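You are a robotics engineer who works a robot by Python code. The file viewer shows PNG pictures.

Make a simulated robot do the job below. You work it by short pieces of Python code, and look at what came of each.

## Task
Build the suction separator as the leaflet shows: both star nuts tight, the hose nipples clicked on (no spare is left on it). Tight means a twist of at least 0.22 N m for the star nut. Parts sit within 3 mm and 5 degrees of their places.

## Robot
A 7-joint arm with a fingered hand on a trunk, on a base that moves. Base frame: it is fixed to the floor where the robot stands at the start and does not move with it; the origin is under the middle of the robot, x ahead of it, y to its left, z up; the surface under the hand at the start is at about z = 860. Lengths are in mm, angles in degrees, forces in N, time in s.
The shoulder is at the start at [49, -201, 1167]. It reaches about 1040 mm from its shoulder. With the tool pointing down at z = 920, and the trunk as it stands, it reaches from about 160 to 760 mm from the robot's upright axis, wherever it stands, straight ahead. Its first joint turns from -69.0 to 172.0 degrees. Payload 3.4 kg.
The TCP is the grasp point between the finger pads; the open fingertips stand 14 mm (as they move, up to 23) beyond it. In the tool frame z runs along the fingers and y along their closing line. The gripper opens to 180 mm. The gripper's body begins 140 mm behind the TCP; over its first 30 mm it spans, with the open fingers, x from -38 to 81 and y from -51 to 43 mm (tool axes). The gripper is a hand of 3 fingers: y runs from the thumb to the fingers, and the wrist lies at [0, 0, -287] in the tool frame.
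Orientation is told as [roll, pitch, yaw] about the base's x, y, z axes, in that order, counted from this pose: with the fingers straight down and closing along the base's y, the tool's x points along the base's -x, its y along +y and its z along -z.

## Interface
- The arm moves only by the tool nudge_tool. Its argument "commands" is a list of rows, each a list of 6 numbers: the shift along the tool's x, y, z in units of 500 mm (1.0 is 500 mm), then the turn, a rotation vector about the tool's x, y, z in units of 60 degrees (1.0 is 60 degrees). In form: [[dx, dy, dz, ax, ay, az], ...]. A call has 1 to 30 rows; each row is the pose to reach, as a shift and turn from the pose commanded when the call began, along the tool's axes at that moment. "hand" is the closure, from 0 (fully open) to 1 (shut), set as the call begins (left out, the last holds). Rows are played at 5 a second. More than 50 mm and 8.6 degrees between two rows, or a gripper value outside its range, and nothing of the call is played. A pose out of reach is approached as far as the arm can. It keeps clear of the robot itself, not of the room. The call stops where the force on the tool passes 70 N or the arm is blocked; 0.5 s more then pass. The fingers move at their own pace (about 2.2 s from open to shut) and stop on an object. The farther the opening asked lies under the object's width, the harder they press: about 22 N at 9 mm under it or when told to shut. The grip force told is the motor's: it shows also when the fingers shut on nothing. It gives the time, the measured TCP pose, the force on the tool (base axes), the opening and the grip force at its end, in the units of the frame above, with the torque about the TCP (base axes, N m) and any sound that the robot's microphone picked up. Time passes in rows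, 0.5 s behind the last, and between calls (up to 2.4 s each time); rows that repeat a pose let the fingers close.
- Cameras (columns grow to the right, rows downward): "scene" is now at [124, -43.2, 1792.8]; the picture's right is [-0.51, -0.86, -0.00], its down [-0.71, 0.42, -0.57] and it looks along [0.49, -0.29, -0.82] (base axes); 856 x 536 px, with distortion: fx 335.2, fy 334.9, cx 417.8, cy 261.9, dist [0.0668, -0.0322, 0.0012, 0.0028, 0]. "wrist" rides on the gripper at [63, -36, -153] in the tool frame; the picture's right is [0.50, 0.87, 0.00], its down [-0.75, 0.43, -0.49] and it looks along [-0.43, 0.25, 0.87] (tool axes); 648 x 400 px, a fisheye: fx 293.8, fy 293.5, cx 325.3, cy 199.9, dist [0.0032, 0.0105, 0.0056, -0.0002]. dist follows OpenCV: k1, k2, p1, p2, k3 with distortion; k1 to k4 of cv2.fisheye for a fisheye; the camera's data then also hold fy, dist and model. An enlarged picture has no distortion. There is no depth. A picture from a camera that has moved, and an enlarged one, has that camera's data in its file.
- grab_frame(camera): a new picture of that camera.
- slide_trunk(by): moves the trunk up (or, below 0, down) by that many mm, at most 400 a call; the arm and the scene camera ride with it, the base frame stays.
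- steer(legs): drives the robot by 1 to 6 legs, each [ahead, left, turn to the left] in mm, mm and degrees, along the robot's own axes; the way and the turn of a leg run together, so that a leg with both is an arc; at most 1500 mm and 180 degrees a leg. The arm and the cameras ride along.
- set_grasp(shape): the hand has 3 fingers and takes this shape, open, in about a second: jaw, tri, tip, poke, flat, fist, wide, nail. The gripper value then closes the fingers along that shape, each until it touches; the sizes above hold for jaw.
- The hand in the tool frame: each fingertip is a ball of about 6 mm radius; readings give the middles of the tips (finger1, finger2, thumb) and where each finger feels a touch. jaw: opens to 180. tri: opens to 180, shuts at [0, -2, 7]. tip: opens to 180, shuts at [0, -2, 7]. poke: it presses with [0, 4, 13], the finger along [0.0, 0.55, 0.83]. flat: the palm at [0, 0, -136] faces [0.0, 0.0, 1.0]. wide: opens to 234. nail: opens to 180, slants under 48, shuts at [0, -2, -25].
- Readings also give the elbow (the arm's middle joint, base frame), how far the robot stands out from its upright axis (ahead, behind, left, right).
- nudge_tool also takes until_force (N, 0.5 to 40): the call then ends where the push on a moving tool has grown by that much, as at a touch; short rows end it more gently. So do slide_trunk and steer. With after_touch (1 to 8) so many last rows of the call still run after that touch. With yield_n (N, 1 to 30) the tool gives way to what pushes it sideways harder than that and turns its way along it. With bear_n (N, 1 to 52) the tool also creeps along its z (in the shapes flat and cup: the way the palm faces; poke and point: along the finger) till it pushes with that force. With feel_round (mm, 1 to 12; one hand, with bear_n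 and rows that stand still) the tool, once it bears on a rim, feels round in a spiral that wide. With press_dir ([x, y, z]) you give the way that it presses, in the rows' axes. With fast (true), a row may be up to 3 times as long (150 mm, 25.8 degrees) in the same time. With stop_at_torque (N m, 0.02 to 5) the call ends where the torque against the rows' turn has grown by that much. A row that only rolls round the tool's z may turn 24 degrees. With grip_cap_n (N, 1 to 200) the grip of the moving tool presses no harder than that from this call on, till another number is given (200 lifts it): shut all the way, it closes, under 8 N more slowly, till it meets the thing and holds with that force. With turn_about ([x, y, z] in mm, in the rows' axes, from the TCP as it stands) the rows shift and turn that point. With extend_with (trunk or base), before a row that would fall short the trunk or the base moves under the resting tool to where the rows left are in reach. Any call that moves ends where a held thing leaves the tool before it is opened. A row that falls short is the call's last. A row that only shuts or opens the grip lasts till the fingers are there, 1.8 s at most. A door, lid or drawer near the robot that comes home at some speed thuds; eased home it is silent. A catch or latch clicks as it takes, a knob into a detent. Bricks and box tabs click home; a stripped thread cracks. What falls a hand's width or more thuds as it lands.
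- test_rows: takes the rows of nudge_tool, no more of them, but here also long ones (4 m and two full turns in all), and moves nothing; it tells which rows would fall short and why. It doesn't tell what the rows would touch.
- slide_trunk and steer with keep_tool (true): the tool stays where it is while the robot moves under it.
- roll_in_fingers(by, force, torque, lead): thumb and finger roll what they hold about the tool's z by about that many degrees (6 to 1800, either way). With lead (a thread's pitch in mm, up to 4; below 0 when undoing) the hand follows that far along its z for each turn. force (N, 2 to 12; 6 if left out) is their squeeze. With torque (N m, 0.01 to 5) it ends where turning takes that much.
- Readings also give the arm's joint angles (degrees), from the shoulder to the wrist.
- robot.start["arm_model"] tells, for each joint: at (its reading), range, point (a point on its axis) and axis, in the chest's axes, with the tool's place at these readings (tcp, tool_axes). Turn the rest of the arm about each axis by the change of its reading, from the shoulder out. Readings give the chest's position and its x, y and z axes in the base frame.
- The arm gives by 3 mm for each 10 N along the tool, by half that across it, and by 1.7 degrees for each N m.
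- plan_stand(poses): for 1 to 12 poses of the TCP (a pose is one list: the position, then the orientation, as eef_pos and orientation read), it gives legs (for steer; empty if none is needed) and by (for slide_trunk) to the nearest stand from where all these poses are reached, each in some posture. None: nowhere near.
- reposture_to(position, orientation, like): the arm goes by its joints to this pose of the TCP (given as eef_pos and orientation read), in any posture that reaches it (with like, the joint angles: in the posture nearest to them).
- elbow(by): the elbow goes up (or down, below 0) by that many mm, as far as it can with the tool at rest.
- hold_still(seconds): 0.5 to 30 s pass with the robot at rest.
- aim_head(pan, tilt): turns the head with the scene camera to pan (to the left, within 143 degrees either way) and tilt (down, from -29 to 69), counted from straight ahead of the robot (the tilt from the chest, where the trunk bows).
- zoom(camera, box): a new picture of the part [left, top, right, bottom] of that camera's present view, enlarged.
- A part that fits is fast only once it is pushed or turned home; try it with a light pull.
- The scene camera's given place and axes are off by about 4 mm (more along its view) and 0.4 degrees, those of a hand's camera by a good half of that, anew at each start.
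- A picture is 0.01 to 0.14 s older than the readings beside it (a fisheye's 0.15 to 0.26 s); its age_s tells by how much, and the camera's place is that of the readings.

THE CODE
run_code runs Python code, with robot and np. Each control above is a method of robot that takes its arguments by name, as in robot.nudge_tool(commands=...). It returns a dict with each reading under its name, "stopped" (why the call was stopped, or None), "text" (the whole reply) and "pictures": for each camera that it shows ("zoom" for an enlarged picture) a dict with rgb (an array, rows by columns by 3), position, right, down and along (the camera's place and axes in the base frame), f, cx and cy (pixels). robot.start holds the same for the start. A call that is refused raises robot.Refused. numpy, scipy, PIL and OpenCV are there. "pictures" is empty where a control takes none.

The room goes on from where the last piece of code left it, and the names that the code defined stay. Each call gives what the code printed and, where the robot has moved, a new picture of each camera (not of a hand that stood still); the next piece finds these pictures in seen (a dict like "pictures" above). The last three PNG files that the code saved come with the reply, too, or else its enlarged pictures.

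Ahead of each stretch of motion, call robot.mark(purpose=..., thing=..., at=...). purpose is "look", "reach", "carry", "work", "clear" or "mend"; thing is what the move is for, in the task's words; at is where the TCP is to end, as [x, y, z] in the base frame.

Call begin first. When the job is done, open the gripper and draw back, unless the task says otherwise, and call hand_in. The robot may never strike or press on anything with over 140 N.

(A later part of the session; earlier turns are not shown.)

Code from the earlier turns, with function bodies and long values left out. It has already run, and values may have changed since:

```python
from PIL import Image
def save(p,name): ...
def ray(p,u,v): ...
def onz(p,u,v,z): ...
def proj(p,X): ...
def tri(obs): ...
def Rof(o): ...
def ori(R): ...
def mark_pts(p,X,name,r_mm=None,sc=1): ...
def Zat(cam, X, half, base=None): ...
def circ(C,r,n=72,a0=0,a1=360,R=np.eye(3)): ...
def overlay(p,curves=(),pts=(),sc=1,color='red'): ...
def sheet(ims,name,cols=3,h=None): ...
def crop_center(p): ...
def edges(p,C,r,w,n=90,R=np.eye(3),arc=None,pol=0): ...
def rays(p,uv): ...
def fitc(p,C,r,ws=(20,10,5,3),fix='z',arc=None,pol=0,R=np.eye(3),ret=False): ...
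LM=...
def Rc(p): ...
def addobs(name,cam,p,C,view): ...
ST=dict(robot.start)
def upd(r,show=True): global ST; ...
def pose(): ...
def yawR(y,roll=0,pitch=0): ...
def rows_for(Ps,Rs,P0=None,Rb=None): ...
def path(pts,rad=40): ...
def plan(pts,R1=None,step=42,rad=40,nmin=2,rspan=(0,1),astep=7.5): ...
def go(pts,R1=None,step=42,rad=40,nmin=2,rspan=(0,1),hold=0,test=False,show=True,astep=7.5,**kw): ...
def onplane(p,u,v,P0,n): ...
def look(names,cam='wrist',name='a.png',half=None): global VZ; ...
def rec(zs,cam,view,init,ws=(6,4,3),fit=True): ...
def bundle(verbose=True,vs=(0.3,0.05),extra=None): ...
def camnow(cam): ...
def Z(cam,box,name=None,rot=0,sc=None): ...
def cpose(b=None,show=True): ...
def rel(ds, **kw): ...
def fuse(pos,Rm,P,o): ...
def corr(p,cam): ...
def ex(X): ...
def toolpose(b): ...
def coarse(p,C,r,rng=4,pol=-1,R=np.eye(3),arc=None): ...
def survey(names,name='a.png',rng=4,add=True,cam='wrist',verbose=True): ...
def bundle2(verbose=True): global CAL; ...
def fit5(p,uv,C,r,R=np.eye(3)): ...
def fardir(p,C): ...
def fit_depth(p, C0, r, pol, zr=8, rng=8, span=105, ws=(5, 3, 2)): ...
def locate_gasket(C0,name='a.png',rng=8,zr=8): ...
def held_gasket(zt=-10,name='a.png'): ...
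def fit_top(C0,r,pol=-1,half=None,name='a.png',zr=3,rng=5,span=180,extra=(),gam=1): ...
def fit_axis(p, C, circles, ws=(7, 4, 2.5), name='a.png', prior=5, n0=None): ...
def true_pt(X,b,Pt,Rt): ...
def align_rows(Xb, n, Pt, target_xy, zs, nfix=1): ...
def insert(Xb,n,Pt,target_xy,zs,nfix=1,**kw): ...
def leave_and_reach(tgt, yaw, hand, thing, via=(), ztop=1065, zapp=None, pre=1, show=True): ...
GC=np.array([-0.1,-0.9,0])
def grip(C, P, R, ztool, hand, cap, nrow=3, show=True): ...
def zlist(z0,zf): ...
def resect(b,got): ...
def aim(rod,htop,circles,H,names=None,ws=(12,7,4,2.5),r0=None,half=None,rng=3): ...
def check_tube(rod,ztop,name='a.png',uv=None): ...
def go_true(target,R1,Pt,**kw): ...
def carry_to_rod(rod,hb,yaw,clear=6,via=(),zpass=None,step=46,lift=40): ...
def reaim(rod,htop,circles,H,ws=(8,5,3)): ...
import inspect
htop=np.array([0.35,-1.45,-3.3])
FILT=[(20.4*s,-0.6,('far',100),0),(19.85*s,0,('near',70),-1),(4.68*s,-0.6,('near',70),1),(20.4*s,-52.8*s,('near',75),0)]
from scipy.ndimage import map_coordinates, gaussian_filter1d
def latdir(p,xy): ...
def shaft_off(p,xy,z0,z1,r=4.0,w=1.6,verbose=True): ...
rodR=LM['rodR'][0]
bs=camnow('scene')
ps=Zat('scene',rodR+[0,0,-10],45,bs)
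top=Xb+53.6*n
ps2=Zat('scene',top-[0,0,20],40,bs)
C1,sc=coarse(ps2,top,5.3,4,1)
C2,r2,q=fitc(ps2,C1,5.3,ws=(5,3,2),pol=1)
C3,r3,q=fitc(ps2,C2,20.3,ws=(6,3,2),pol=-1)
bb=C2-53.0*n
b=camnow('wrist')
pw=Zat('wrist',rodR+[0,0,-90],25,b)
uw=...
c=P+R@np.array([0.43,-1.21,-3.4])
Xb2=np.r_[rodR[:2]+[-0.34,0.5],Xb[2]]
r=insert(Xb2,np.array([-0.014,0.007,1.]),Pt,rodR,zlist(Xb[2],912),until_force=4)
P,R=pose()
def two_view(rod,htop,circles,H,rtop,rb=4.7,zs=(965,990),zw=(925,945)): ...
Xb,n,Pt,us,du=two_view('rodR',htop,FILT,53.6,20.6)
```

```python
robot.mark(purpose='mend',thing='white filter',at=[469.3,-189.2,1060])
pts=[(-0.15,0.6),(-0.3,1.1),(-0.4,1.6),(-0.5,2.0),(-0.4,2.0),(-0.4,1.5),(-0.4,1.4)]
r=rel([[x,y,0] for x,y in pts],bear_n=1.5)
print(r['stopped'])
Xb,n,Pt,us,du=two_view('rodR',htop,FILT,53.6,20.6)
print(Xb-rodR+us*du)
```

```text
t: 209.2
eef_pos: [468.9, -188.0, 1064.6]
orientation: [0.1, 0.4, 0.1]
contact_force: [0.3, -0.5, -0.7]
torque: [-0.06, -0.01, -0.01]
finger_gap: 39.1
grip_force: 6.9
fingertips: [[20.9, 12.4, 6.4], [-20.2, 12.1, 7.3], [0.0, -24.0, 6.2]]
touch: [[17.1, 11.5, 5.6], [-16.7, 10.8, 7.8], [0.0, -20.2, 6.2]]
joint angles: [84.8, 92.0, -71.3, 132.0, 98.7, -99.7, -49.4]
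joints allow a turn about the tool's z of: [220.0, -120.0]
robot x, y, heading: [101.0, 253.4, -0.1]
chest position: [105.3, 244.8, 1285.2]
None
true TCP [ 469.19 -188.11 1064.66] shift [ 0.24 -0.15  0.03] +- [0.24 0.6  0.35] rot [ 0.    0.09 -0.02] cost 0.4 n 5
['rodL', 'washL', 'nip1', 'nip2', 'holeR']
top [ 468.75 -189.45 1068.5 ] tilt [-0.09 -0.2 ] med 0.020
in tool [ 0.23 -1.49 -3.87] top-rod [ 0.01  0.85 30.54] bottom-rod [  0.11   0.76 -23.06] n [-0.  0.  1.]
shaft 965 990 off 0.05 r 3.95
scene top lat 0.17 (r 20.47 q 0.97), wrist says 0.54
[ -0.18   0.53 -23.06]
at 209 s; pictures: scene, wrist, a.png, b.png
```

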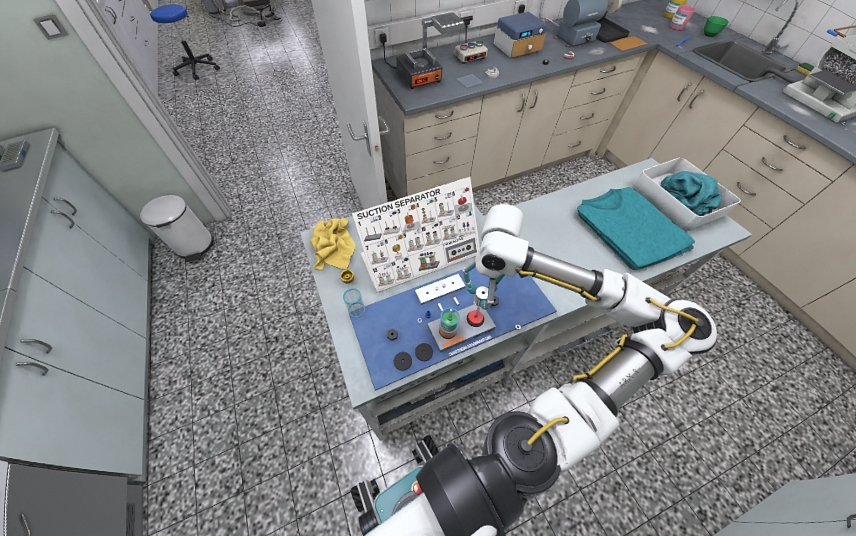

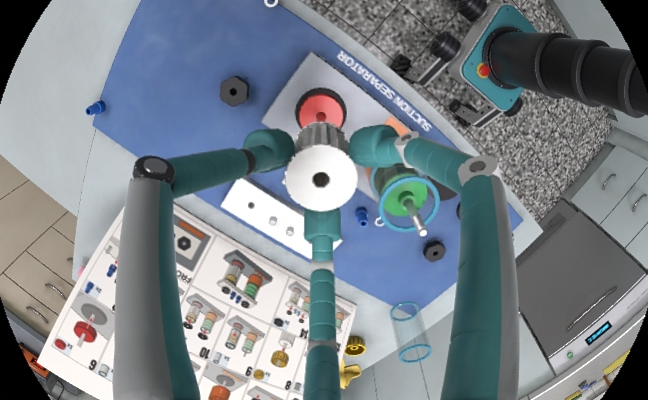

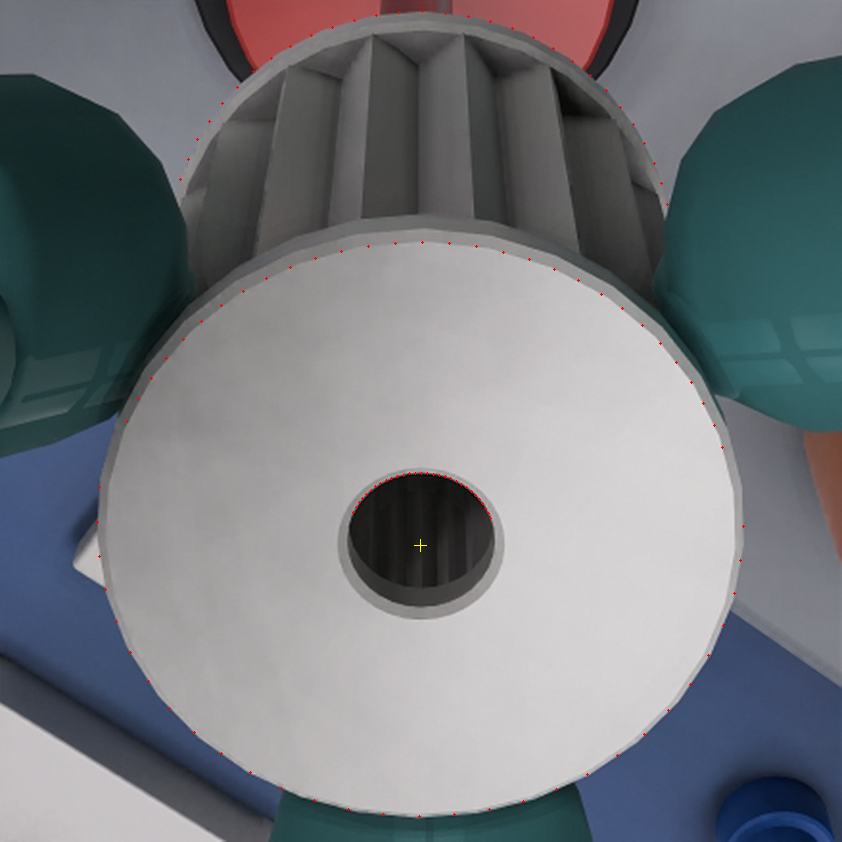

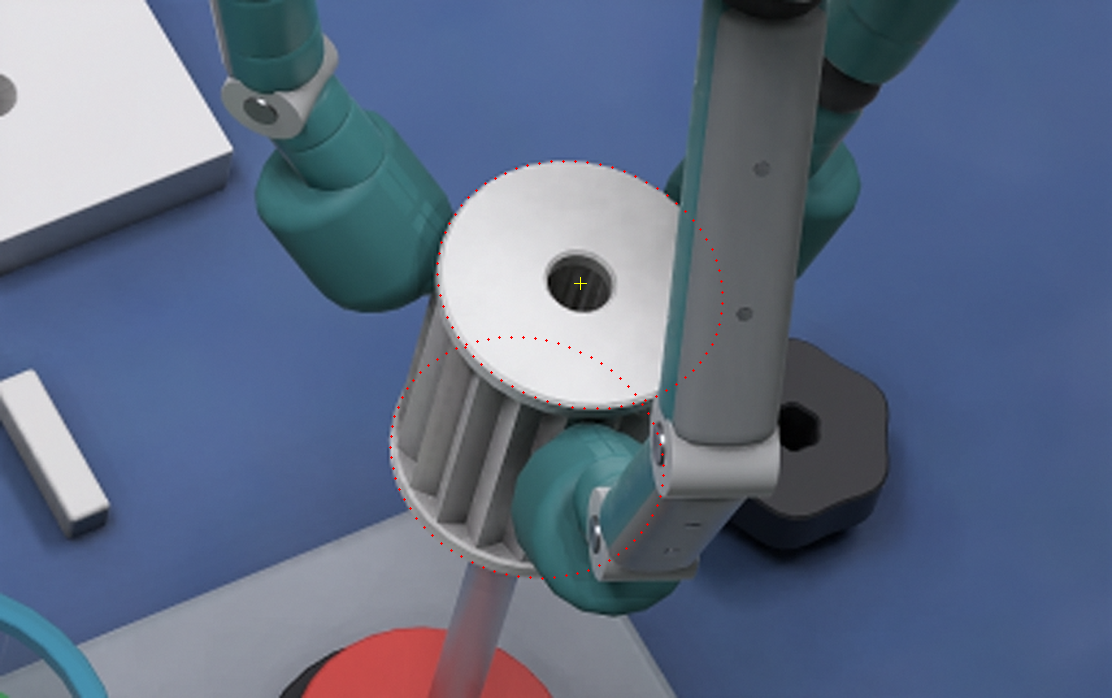

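```python
robot.mark(purpose='carry',thing='white filter',at=[469.3,-188.8,962.0])
z0=Xb[2]
zs=[1008,995,986,980,965,945,926,919,915.5,913,911.5,910.5]
r=rel([[0.1,-0.2,z-z0] for z in zs],until_force=4.5)
print(r['stopped'])
Xb,n,Pt=reaim('rodR',htop,FILT,53.6); print(Xb)
```

```text
t: 214.1
eef_pos: [468.6, -188.9, 960.0]
orientation: [0.1, 0.5, 0.1]
contact_force: [-0.4, -0.3, 1.7]
torque: [0.0, 0.03, -0.01]
finger_gap: 39.3
grip_force: 6.7
fingertips: [[20.9, 12.4, 6.4], [-19.9, 11.3, 6.4], [0.0, -24.0, 6.2]]
touch: [[17.2, 10.9, 6.2], [-16.5, 11.9, 7.4], [-0.5, -19.9, 5.7]]
joint angles: [73.8, 92.7, -79.5, 132.7, 86.2, -85.1, -49.9]
joints allow a turn about the tool's z of: [220.0, -120.0]
robot x, y, heading: [101.0, 253.5, -0.1]
chest position: [105.2, 244.7, 1285.2]
None
true TCP [ 469.12 -188.48  961.53] shift [0.23 0.15 1.24] +- [0.76 0.85 0.72] rot [ 0.01 -0.05  0.03] cost 0.6 n 4
['washL', 'nip1', 'holeR', 'holeL']
top [ 467.51 -190.57  965.77] tilt [ 0.43 -1.05] med 0.065
in tool [ 1.43 -1.93 -5.47] top-rod [ -1.25   0.03 -70.98] bottom-rod [  -0.22    0.45 -124.57] n [-0.02 -0.01  1.  ]
[ 468.77 -190.    913.43]
at 214 s; pictures: scene, wrist, a.png
```

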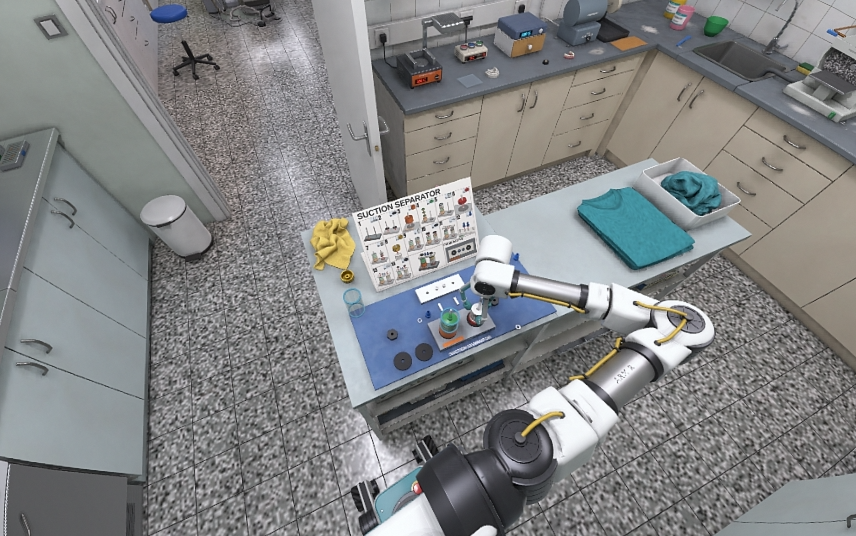

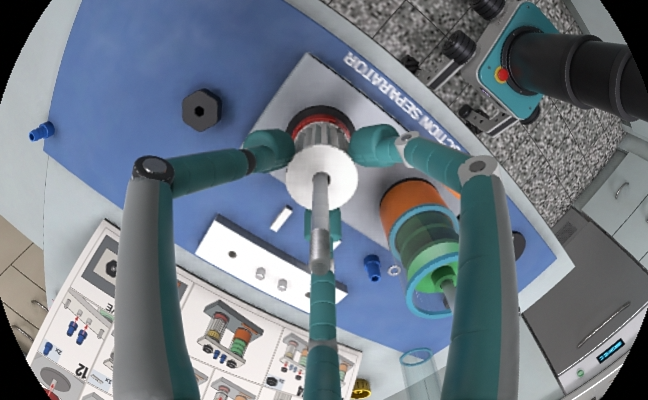

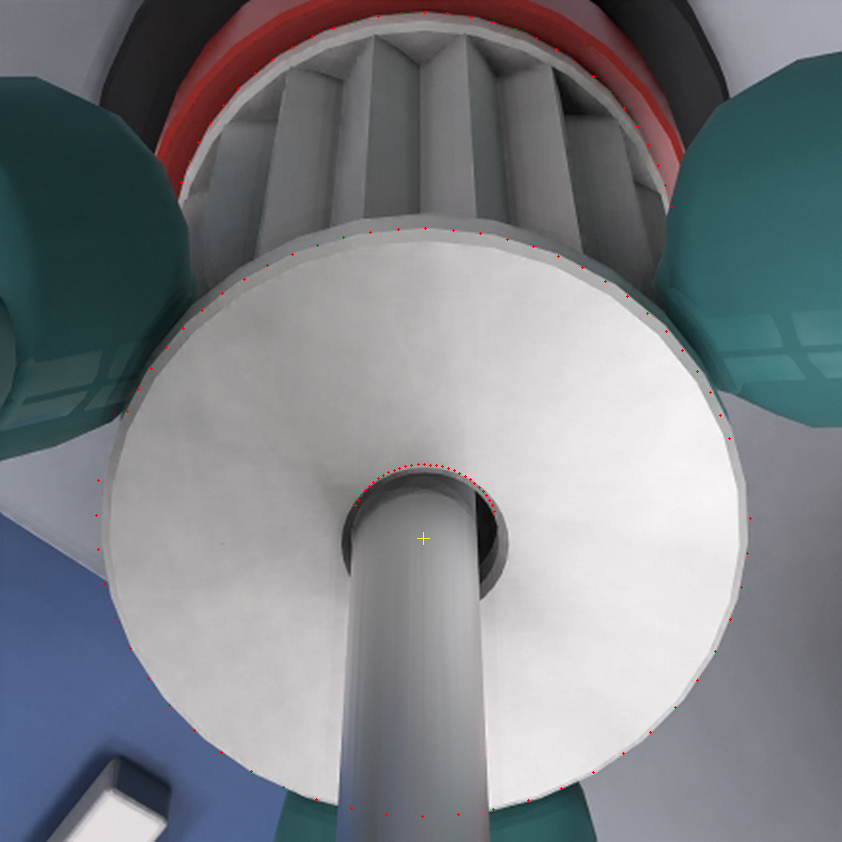

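```python
bs=camnow('scene')
Cb=np.array([849.5,103.3,881.])
p=Zat('scene',Cb+[0,-10,30],130,bs)
def foot(C,yaw,rball,z):
    cs=[]
    for a in np.radians(np.array([150,30,270])+yaw):
        d=np.array([np.cos(a),np.sin(a),0])
        cs.append(circ(np.r_[C[:2],z]+d*rball,6)); cs.append(circ(np.r_[C[:2],z+5]+d*(rball+8),11))
    return cs
overlay(p,[circ(Cb,23.2)]+foot(Cb,-60,38,868),[Cb],sc=1.4).save('a.png')
pw=Zat('wrist',Cb,80); Image.fromarray(pw['rgb']).save('b.png')
```

```text
at 214 s; pictures: a.png, b.png
```

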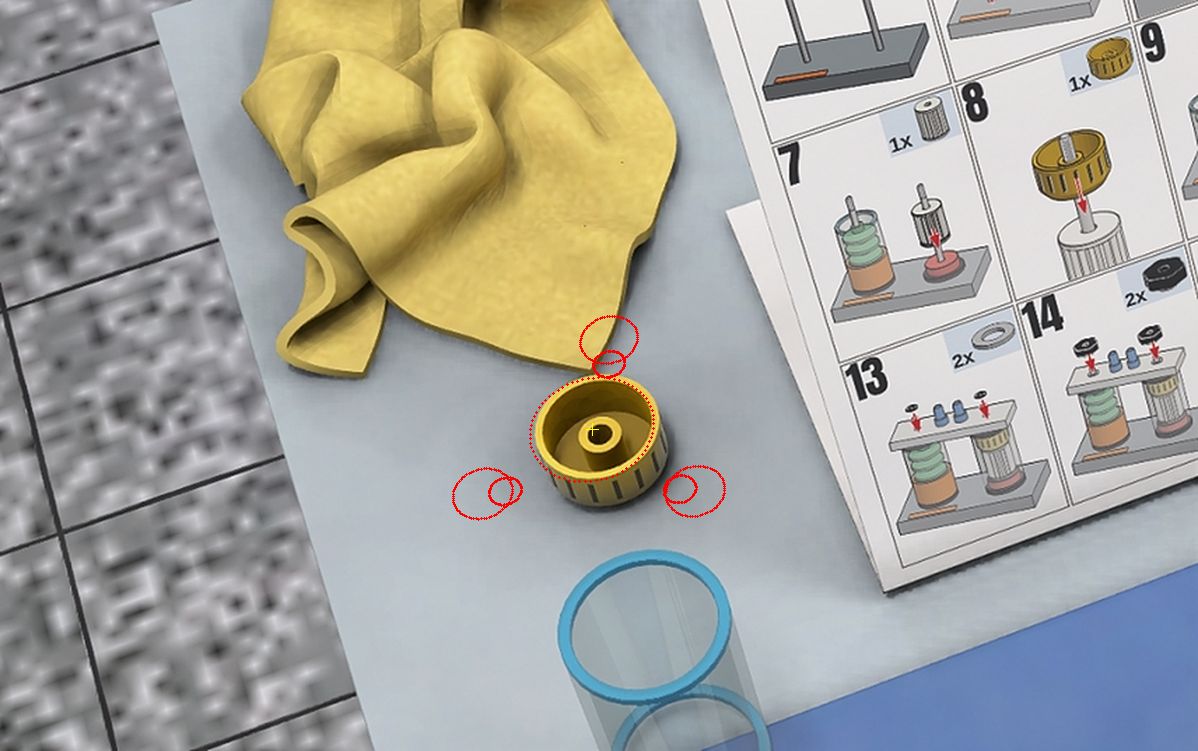

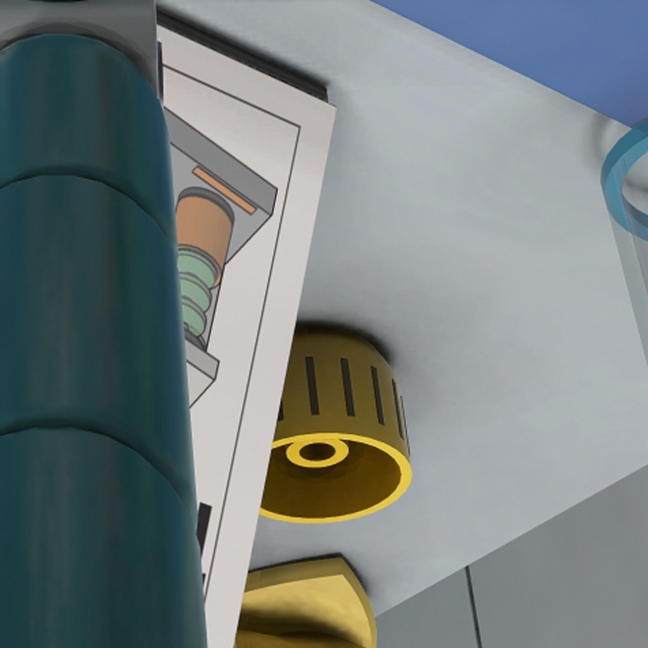

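```python
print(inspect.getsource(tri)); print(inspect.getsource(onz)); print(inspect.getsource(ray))
best=[]
for z in [881,883,885,887,889]:
    d=Cb-p['position']; C0=p['position']+d*(z-p['position'][2])/d[2]
    C1,sc=coarse(p,C0,23,5,-1); C2,r2,q=fitc(p,C1,20.5,ws=(4,3,2),pol=1)
    try:
        D1,sc=coarse(pw,C2,20.5,5,1); D2,r3,q3=fitc(pw,D1,20.5,ws=(4,3,2),pol=1)
    except Exception as e: D2=r3=q3=0
    print(z,C2,r2,q,D2,r3,q3)
p3=Zat('scene',np.array([830,30,1000.]),220,bs); Image.fromarray(p3['rgb']).save('a.png')
pw2=Zat('wrist',np.array([800,30,960.]),150); Image.fromarray(pw2['rgb']).save('b.png')
print(onz(p,np.array([727,210])/1.4,860), onz(p,np.array([886,594])/1.4,860), onz(p,np.array([592,370])/1.4,863))
```

```text
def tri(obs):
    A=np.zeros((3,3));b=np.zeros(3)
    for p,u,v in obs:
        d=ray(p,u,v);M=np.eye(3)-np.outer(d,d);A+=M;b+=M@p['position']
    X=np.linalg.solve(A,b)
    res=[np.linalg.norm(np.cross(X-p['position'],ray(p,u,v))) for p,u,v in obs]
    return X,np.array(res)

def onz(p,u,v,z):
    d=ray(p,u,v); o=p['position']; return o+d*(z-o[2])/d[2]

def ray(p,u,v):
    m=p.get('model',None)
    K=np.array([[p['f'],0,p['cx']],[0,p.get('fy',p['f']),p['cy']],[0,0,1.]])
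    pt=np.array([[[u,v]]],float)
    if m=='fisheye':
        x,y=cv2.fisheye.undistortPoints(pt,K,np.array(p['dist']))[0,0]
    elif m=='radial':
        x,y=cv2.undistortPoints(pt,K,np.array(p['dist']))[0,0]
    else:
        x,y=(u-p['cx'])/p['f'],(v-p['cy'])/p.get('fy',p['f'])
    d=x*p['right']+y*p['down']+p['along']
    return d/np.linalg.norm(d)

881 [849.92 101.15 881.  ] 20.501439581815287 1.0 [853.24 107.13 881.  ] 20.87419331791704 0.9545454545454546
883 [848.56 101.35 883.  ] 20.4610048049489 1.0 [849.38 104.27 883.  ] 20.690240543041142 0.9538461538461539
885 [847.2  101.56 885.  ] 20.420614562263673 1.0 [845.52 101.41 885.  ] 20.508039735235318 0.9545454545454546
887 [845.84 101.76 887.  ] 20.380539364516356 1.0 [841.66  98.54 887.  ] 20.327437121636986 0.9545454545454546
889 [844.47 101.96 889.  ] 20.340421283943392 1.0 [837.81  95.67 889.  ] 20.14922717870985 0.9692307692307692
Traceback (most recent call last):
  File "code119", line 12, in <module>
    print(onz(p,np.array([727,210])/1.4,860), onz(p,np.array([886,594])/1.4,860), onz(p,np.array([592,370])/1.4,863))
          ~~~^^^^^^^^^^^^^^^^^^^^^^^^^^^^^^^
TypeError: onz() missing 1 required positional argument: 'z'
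at 214 s; pictures: a.png, b.png
```

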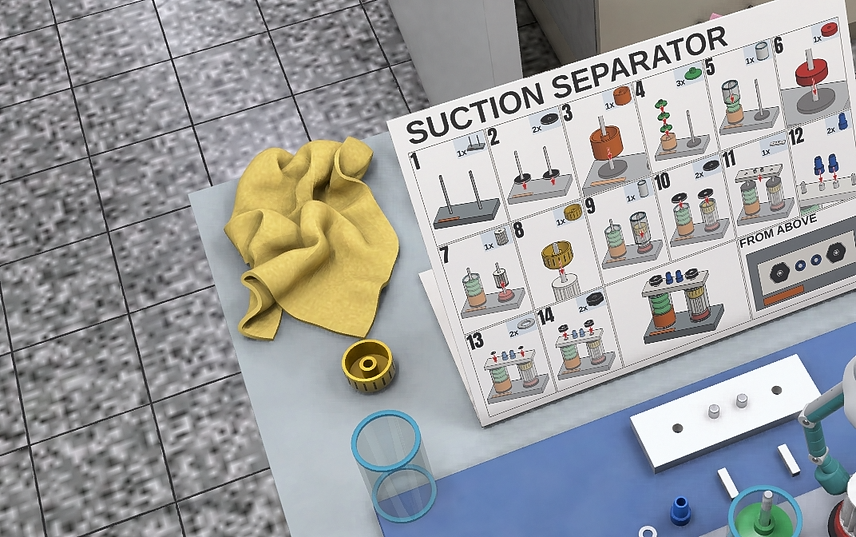

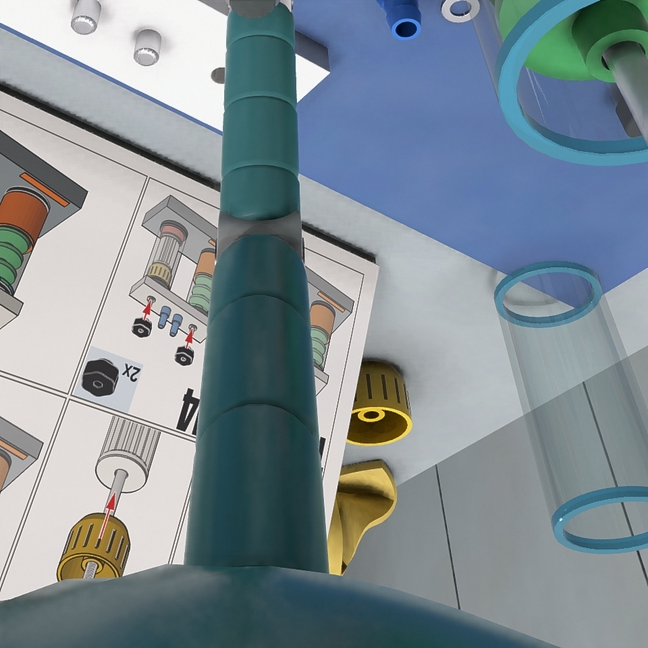

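```python
print(onz(p,727/1.4,210/1.4,860), onz(p,886/1.4,594/1.4,860), onz(p,592/1.4,370/1.4,863))
A=onz(p,886/1.4,594/1.4,860); Bk=onz(p,727/1.4,210/1.4,860)
nn=np.cross(Bk-A,[0,0,1]); nn/=np.linalg.norm(nn)
d=ray(p3,388,121); o=p3['position']; T=o+d*((A-o)@nn)/(d@nn); print('top corner',T)
Cb=np.array([847.5,101.5,884.5])
print('basket to edge plane',(Cb-A)@nn)
print(ST['joint angles'] if 'joint angles' in ST else ST.keys())
```

```text
[932.29  12.25 860.  ] [740.77  36.51 860.  ] [886.76  90.54 863.  ]
top corner [ 885.27   18.21 1127.8 ]
basket to edge plane -77.88667329447962
[73.8, 92.7, -79.5, 132.7, 86.2, -85.1, -49.9]
at 214 s; pictures: none, as the robot has not moved
```

```python
tgt=Cb-yawR(-60)@(GC+[0,0,-1.5])
P,R=pose()
pts=[[P[0],P[1],1072],[600,50,1072],[770,122,1062],[tgt[0],tgt[1]+3,985],tgt]
go(pts,yawR(-60),step=46,rad=60,rspan=(0.15,0.65),test=True)
leave_and_reach(tgt,-60,0.65,'yellow basket',ztop=1066)
P,R=pose()
pts=[[P[0]+12,P[1]+22,1072],[600,50,1072],[770,122,1062],[tgt[0],tgt[1]+3,985],tgt]
r=go(pts,yawR(-60),step=46,rad=60,rspan=(0.03,0.6),hold=2)
print(r['stopped'],r['elbow'] if 'elbow' in r else '')
C,P,R,p=fit_top(Cb,20.45,pol=1,extra=[(23.2,0),(5.28,-3)],half=32)
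```

```text
19 every row is in reach
fingertips at the last pose, as now bent (base frame): [[849.0, 125.0, 875.0], [869.0, 89.0, 874.0], [828.0, 89.0, 875.0]]
t: 221.5
eef_pos: [849.9, 105.3, 880.2]
orientation: [-0.5, 0.3, -60.3]
contact_force: [0.3, 0.0, 0.7]
mean force: [0.0, 0.38, 0.1]
torque: [-0.02, 0.05, -0.01]
finger_gap: 61.2
grip_force: 0.1
fingertips: [[33.2, 18.9, 7.7], [-33.5, 19.4, 8.2], [0.0, -36.8, 7.3]]
joint angles: [79.5, 12.4, -83.9, 45.6, 79.5, -85.1, 3.2]
joints allow a turn about the tool's z of: [170.0, -170.0]
robot x, y, heading: [101.0, 253.5, -0.1]
chest position: [109.3, 247.9, 1284.2]
None [499.5, 0.1, 1214.1]
centre [844.77 102.77 886.33] q 1.0 tool [ 0.7  -5.86 -5.91]
at 221 s; pictures: scene, wrist, a.png
```

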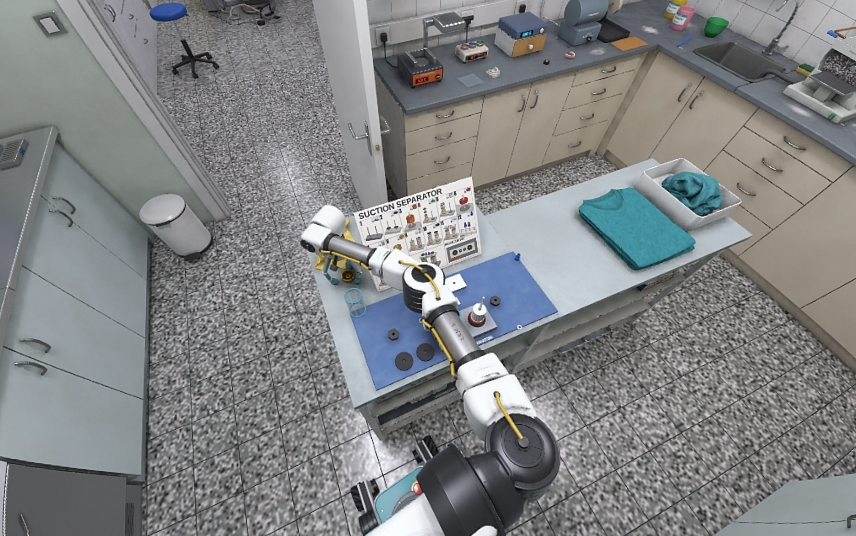

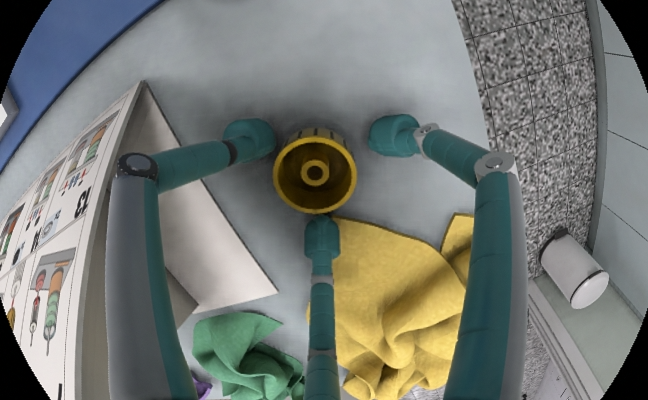

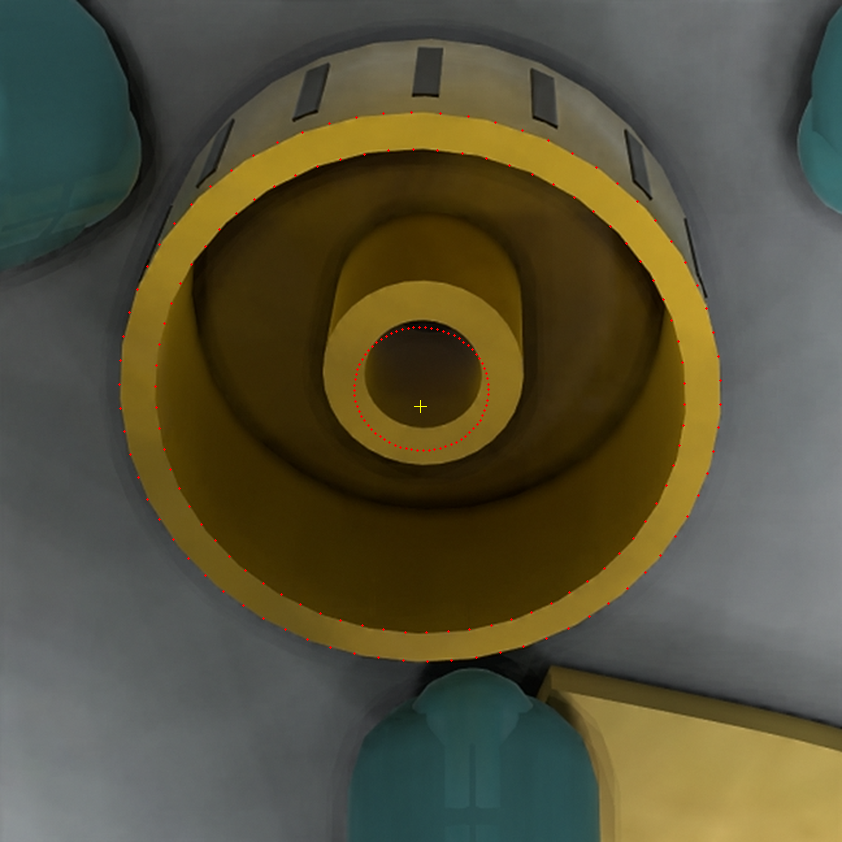

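```python
for dz in [-5,-5.5,-6,-6.5]:
    C2,r2,q=fitc(p,C+[0,0,dz],8,ws=(8,4,2),pol=-1); C3,r3,q3=fitc(p,C2,4.7,ws=(8,4,2),pol=1); print(dz,C2-C,r2,q,C3-C,r3,q3)
C2,r2,q=fitc(p,C,23.2,ws=(4,3,2),pol=0); print(C2-C,r2,q)
robot.mark(purpose='reach',thing='yellow basket',at=list(map(float,C-R@(GC+[0,0,-2.5]))))
e=(C-P)-R@(np.array([0.2,-1.3,-2.5]))
r=rel([e*0.7,e,e,e,e,e,e],hand=0.82,grip_cap_n=5.5)
b=camnow('wrist'); P,R=toolpose(b)
C,P,R,p=fit_top(P+R@np.array([0.2,-1.3,-2.5]),20.45,pol=1,extra=[(23.2,0),(8,-5.7),(4.7,-5.7),(23.2,-24.7),(21,-24.7)],half=30)
```

```text
-5 [-0.36  0.26 -5.  ] 7.942234980136601 0.9888888888888889 [-0.36  0.26 -5.  ] 4.647824766428427 1.0
-5.5 [-0.18  0.13 -5.5 ] 7.968539537873456 0.9888888888888889 [-0.18  0.13 -5.5 ] 4.663212580261441 1.0
-6 [ 0.  0. -6.] 7.994777360647953 0.9888888888888889 [ 0.  0. -6.] 4.6785818003771835 1.0
-6.5 [ 0.18 -0.13 -6.5 ] 8.021096454432328 0.9888888888888889 [ 0.18 -0.13 -6.5 ] 4.693970781061148 1.0
[0. 0. 0.] 23.160676861619763 1.0
t: 222.9
eef_pos: [845.3, 102.9, 883.1]
orientation: [-0.5, 0.3, -60.3]
contact_force: [0.2, 0.5, 0.3]
mean force: [0.15, 0.04, -0.04]
torque: [0.0, 0.01, -0.01]
finger_gap: 42.3
grip_force: 5.3
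fingertips: [[22.9, 14.5, 6.8], [-24.2, 14.5, 6.5], [0.9, -26.7, 6.9]]
touch: [[19.0, 10.5, 7.3], [-21.0, 10.3, 7.2], [-0.3, -22.5, 7.8]]
joint angles: [79.4, 14.2, -83.7, 49.0, 79.3, -85.6, 4.8]
joints allow a turn about the tool's z of: [170.0, -170.0]
robot x, y, heading: [101.0, 253.4, -0.1]
chest position: [109.3, 247.7, 1284.2]
centre [844.58 102.36 886.33] q 1.0 tool [-0.09 -0.96 -3.16]
at 223 s; pictures: scene, wrist, a.png
```

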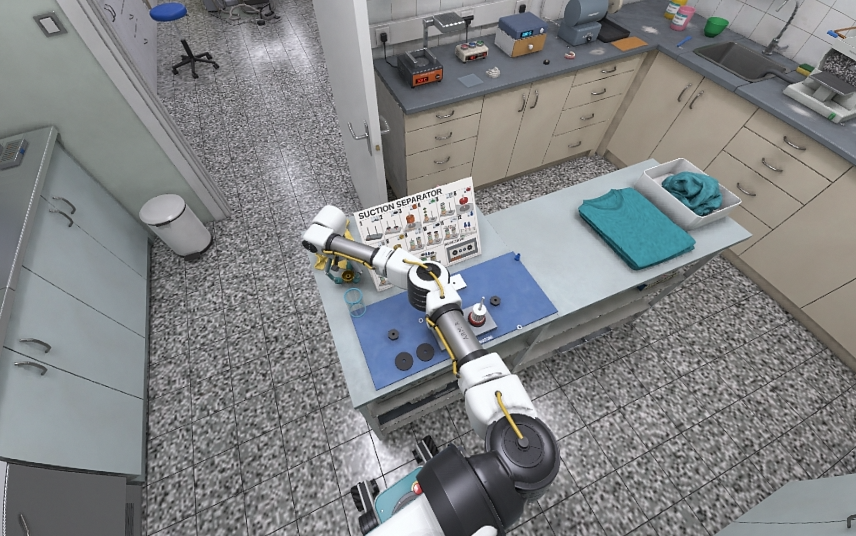

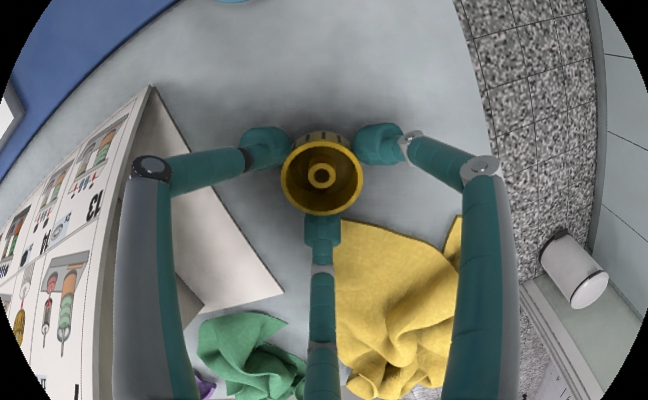

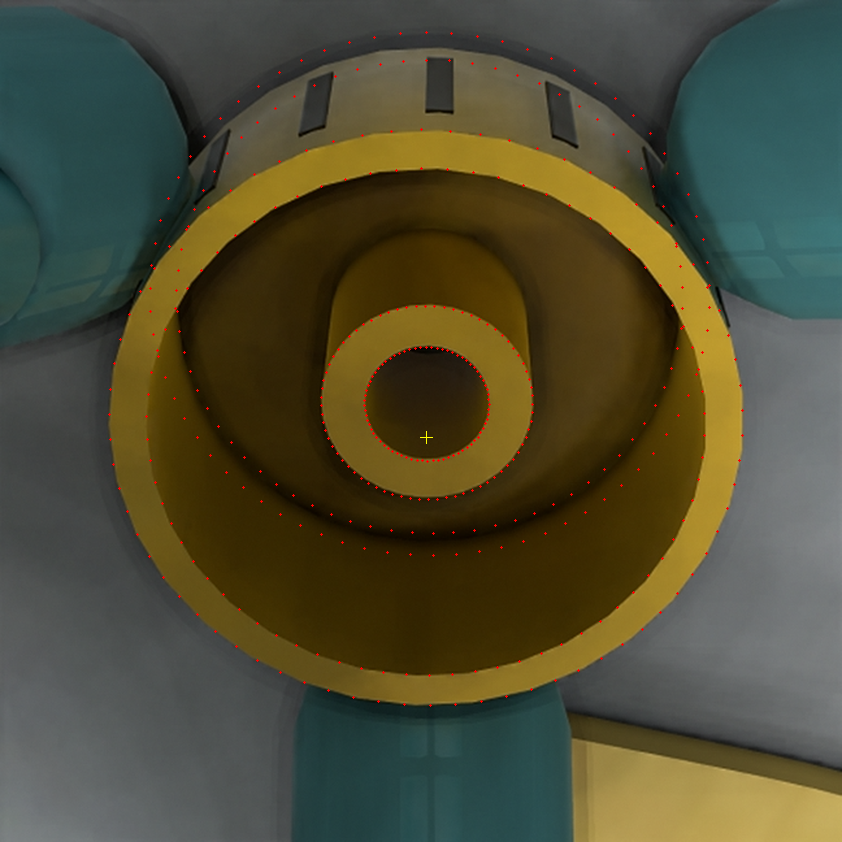

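```python
for hb_ in [21,21.5,22]:
    BASK=[(20.45,0,'full',1),(23.16,0,'full',0),(8.0,-6,'full',-1),(4.68,-6,'full',1),(23.16,-hb_,('near',35),0)]
    c,n=fit_axis(p,C,BASK,ws=(4,2.5,2),name=None)
BASK=[(20.45,0,'full',1),(23.16,0,'full',0),(8.0,-6,'full',-1),(4.68,-6,'full',1),(23.16,-21.5,('near',35),0)]
htop=R.T@(C-P); hb=htop+[0,0,25]
tgt=rodR+[0,0,6]-yawR(0)@hb
robot.mark(purpose='carry',thing='yellow basket',at=list(map(float,tgt)))
P,R=pose()
pts=[[P[0],P[1]+3,990],[765,122,1075],[600,40,1085],[tgt[0],tgt[1],1085],tgt]
r=go(pts,yawR(0),step=46,rad=60,rspan=(0.38,0.95),hold=2)
Xb,n,Pt=reaim('rodR',htop,BASK,25)
```

```text
top [844.56 102.39 886.38] tilt [-0.16  0.27] med 0.016
top [844.53 102.41 886.49] tilt [-0.1   0.41] med 0.015
top [844.49 102.43 886.61] tilt [-0.    0.54] med 0.016
t: 227.5
eef_pos: [470.3, -187.4, 1064.9]
orientation: [0.3, -0.1, -0.1]
contact_force: [0.3, 0.0, 0.6]
mean force: [-0.2, -0.11, -0.24]
torque: [0.0, 0.0, 0.0]
finger_gap: 41.9
grip_force: 5.7
fingertips: [[23.4, 13.9, 7.1], [-24.2, 14.5, 6.5], [0.9, -26.7, 6.9]]
touch: [[19.1, 10.5, 6.8], [-21.0, 11.8, 6.8], [1.0, -21.6, 7.4]]
joint angles: [84.8, 92.4, -71.6, 132.4, 98.4, -98.8, -49.5]
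joints allow a turn about the tool's z of: [220.0, -120.0]
robot x, y, heading: [101.0, 253.5, -0.1]
chest position: [105.6, 244.2, 1287.7]
true TCP [ 468.19 -187.77 1064.91] shift [-2.02 -0.46 -0.18] +- [0.25 0.61 0.35] rot [-0.01  0.07  0.07] cost 1.1 n 5
['rodL', 'washL', 'nip1', 'nip2', 'holeR']
top [ 470.51 -188.19 1068.21] tilt [ 0.39 -0.4 ] med 0.017
in tool [-0.3  -0.86 -3.12] top-rod [-0.49  1.8  30.03] bottom-rod [-0.35  1.97  5.04] n [-0.01 -0.01  1.  ]
at 228 s; pictures: scene, wrist, a.png
```

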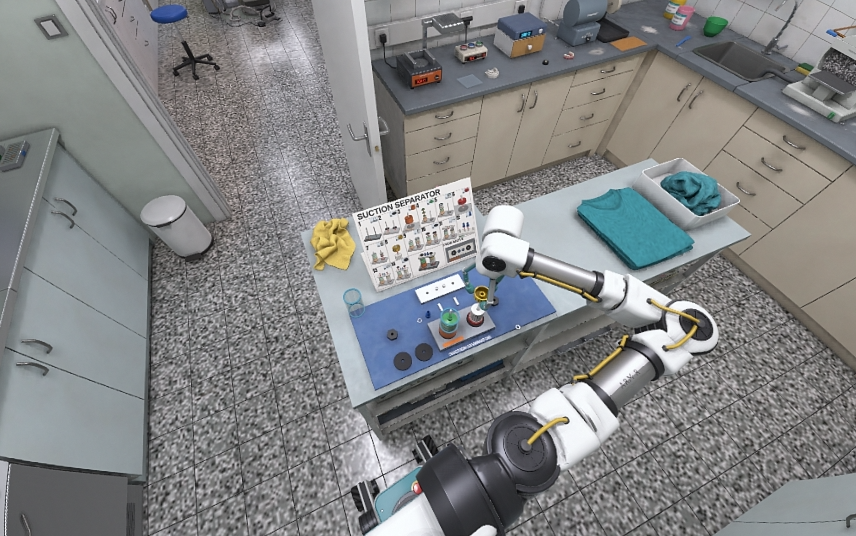

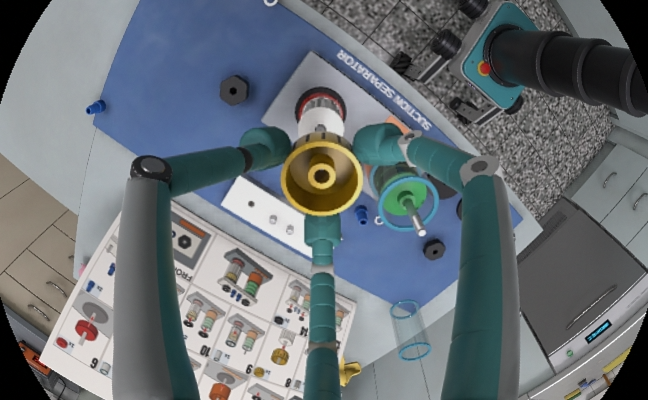

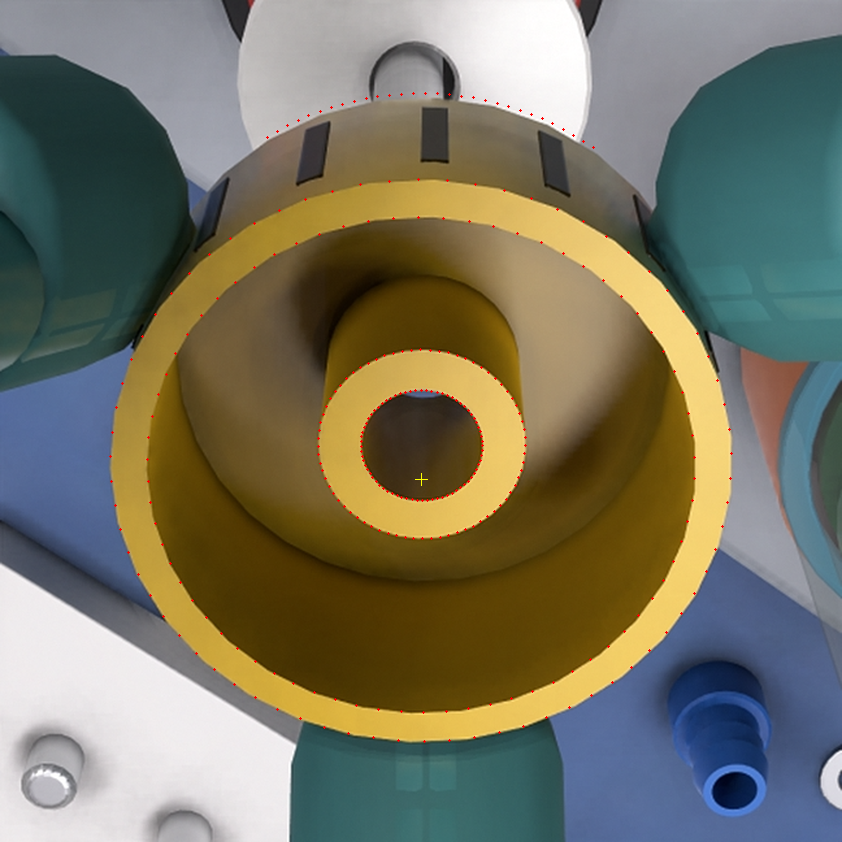

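```python
def scene_lat(rod,top,r,pol,zs=(975,990),half=32,name='b.png'):
    ro=LM[rod][0]; bs=camnow('scene'); ps=Zat('scene',ro+[0,0,-40],45,bs); off,us=shaft_off(ps,ro,*zs)
    ps2=Zat('scene',top,half,bs)
    C1,sc=coarse(ps2,top,r,4,pol); C3,r3,q=fitc(ps2,C1,r,ws=(6,3,2),pol=pol)
    print('scene top',C3-ro,'lat %.2f (r %.2f q %.2f), wrist says %.2f'%((C3-ro)@us-off,r3,q,(top-ro)@us))
    if name: overlay(ps2,[circ(C3,r3)],[C3],sc=1.2).save(name)
    return us,(C3-ro)@us-off-(top-ro)@us
us,du=scene_lat('rodR',Xb+25*n,20.45,1)
print(Xb-rodR+us*du)
b=camnow('wrist'); pw=Zat('wrist',rodR+[0,0,-70],20,b); off,uw=shaft_off(pw,rodR,966,970,w=1.2)
P,R=toolpose(b); c=P+R@np.array([-0.3,-0.86,-3.12]); print(uw,'top',(c-rodR)@uw-off,'resect',(Xb+25*n-rodR)@uw)
Image.fromarray(pw['rgb']).save('a.png')
```

```text
shaft 975 990 off 0.89 r 3.29
scene top [ 0.79  1.52 30.03] lat 0.68 (r 20.43 q 0.96), wrist says 0.75
[-0.4   1.93  5.04]
shaft 966 970 off -0.81 r 4.05
[-0.47  0.88  0.  ] top 2.10135451086565 resect 1.8239680888935934
at 228 s; pictures: b.png, a.png
```

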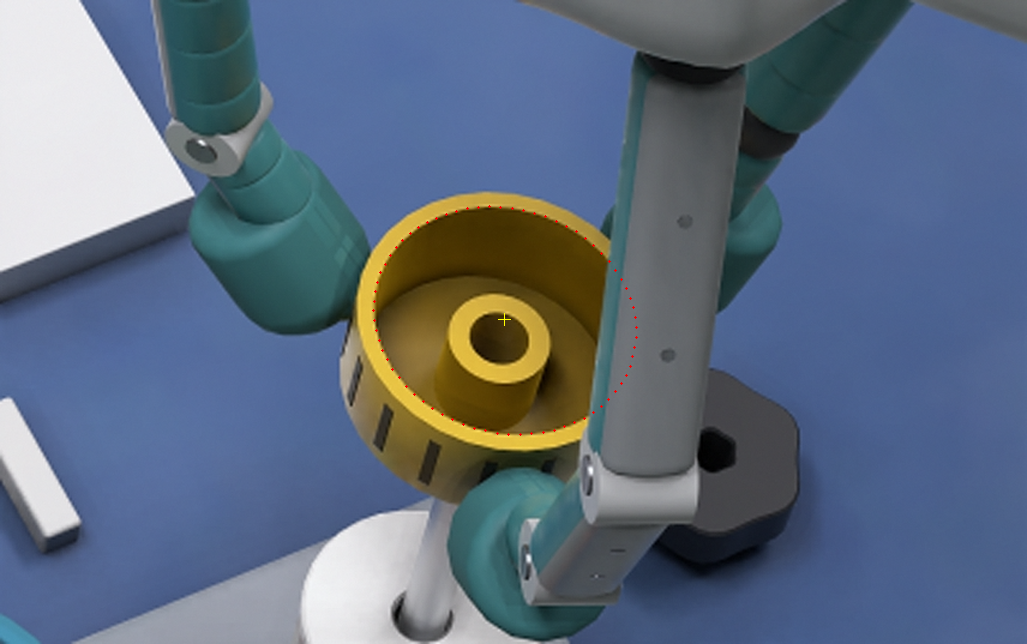

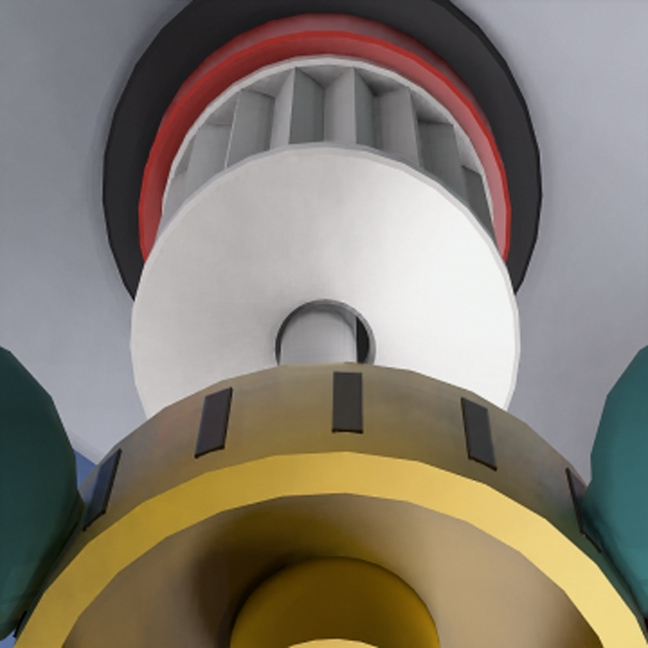

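```python
Xb2=np.r_[rodR[:2]+[-0.15,1.75],Xb[2]]
robot.mark(purpose='carry',thing='yellow basket',at=[468.6,-189.6,987.5])
r=insert(Xb2,np.array([-0.003,-0.004,1.]),Pt,rodR,zlist(Xb[2],965.6),until_force=4)
print(r['stopped'])
Xb,n,Pt=reaim('rodR',htop,BASK[:2]+[(8.0,-6,('near',120),-1),BASK[4]],25)
```

```text
t: 230.2
eef_pos: [468.5, -191.9, 1040.4]
orientation: [0.0, 0.3, 0.0]
contact_force: [0.4, 1.9, 0.4]
torque: [0.0, -0.02, 0.01]
finger_gap: 42.7
grip_force: 5.9
fingertips: [[23.5, 14.4, 7.3], [-24.7, 14.9, 7.1], [-0.2, -26.0, 5.9]]
touch: [[19.0, 12.1, 7.0], [-20.6, 12.4, 6.7], [-0.2, -22.0, 7.0]]
joint angles: [81.8, 93.0, -73.4, 132.5, 95.3, -95.6, -50.3]
joints allow a turn about the tool's z of: [220.0, -120.0]
robot x, y, heading: [100.9, 253.5, -0.1]
chest position: [103.8, 246.7, 1287.8]
stopped in row 11: the force on the tool changed by as much as was asked; the commanded pose now lies on the row's line, as far along as the tool got
stopped in row 11: the force on the tool changed by as much as was asked; the commanded pose now lies on the row's line, as far along as the tool got
true TCP [ 468.73 -191.41 1039.92] shift [ 0.13  0.41 -0.45] +- [0.16 0.17 0.18] rot [-0.05 -0.04  0.02] cost 0.6 n 6
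['rodL', 'rodR', 'washL', 'nip1', 'nip2', 'holeR']
top [ 468.91 -191.85 1044.  ] tilt [ 0.27 -0.23] med 0.027
in tool [-0.29 -0.04 -3.64] top-rod [ 0.04 -0.99  5.56] bottom-rod [  0.16  -0.89 -19.44] n [-0. -0.  1.]
at 230 s; pictures: scene, wrist, a.png
```

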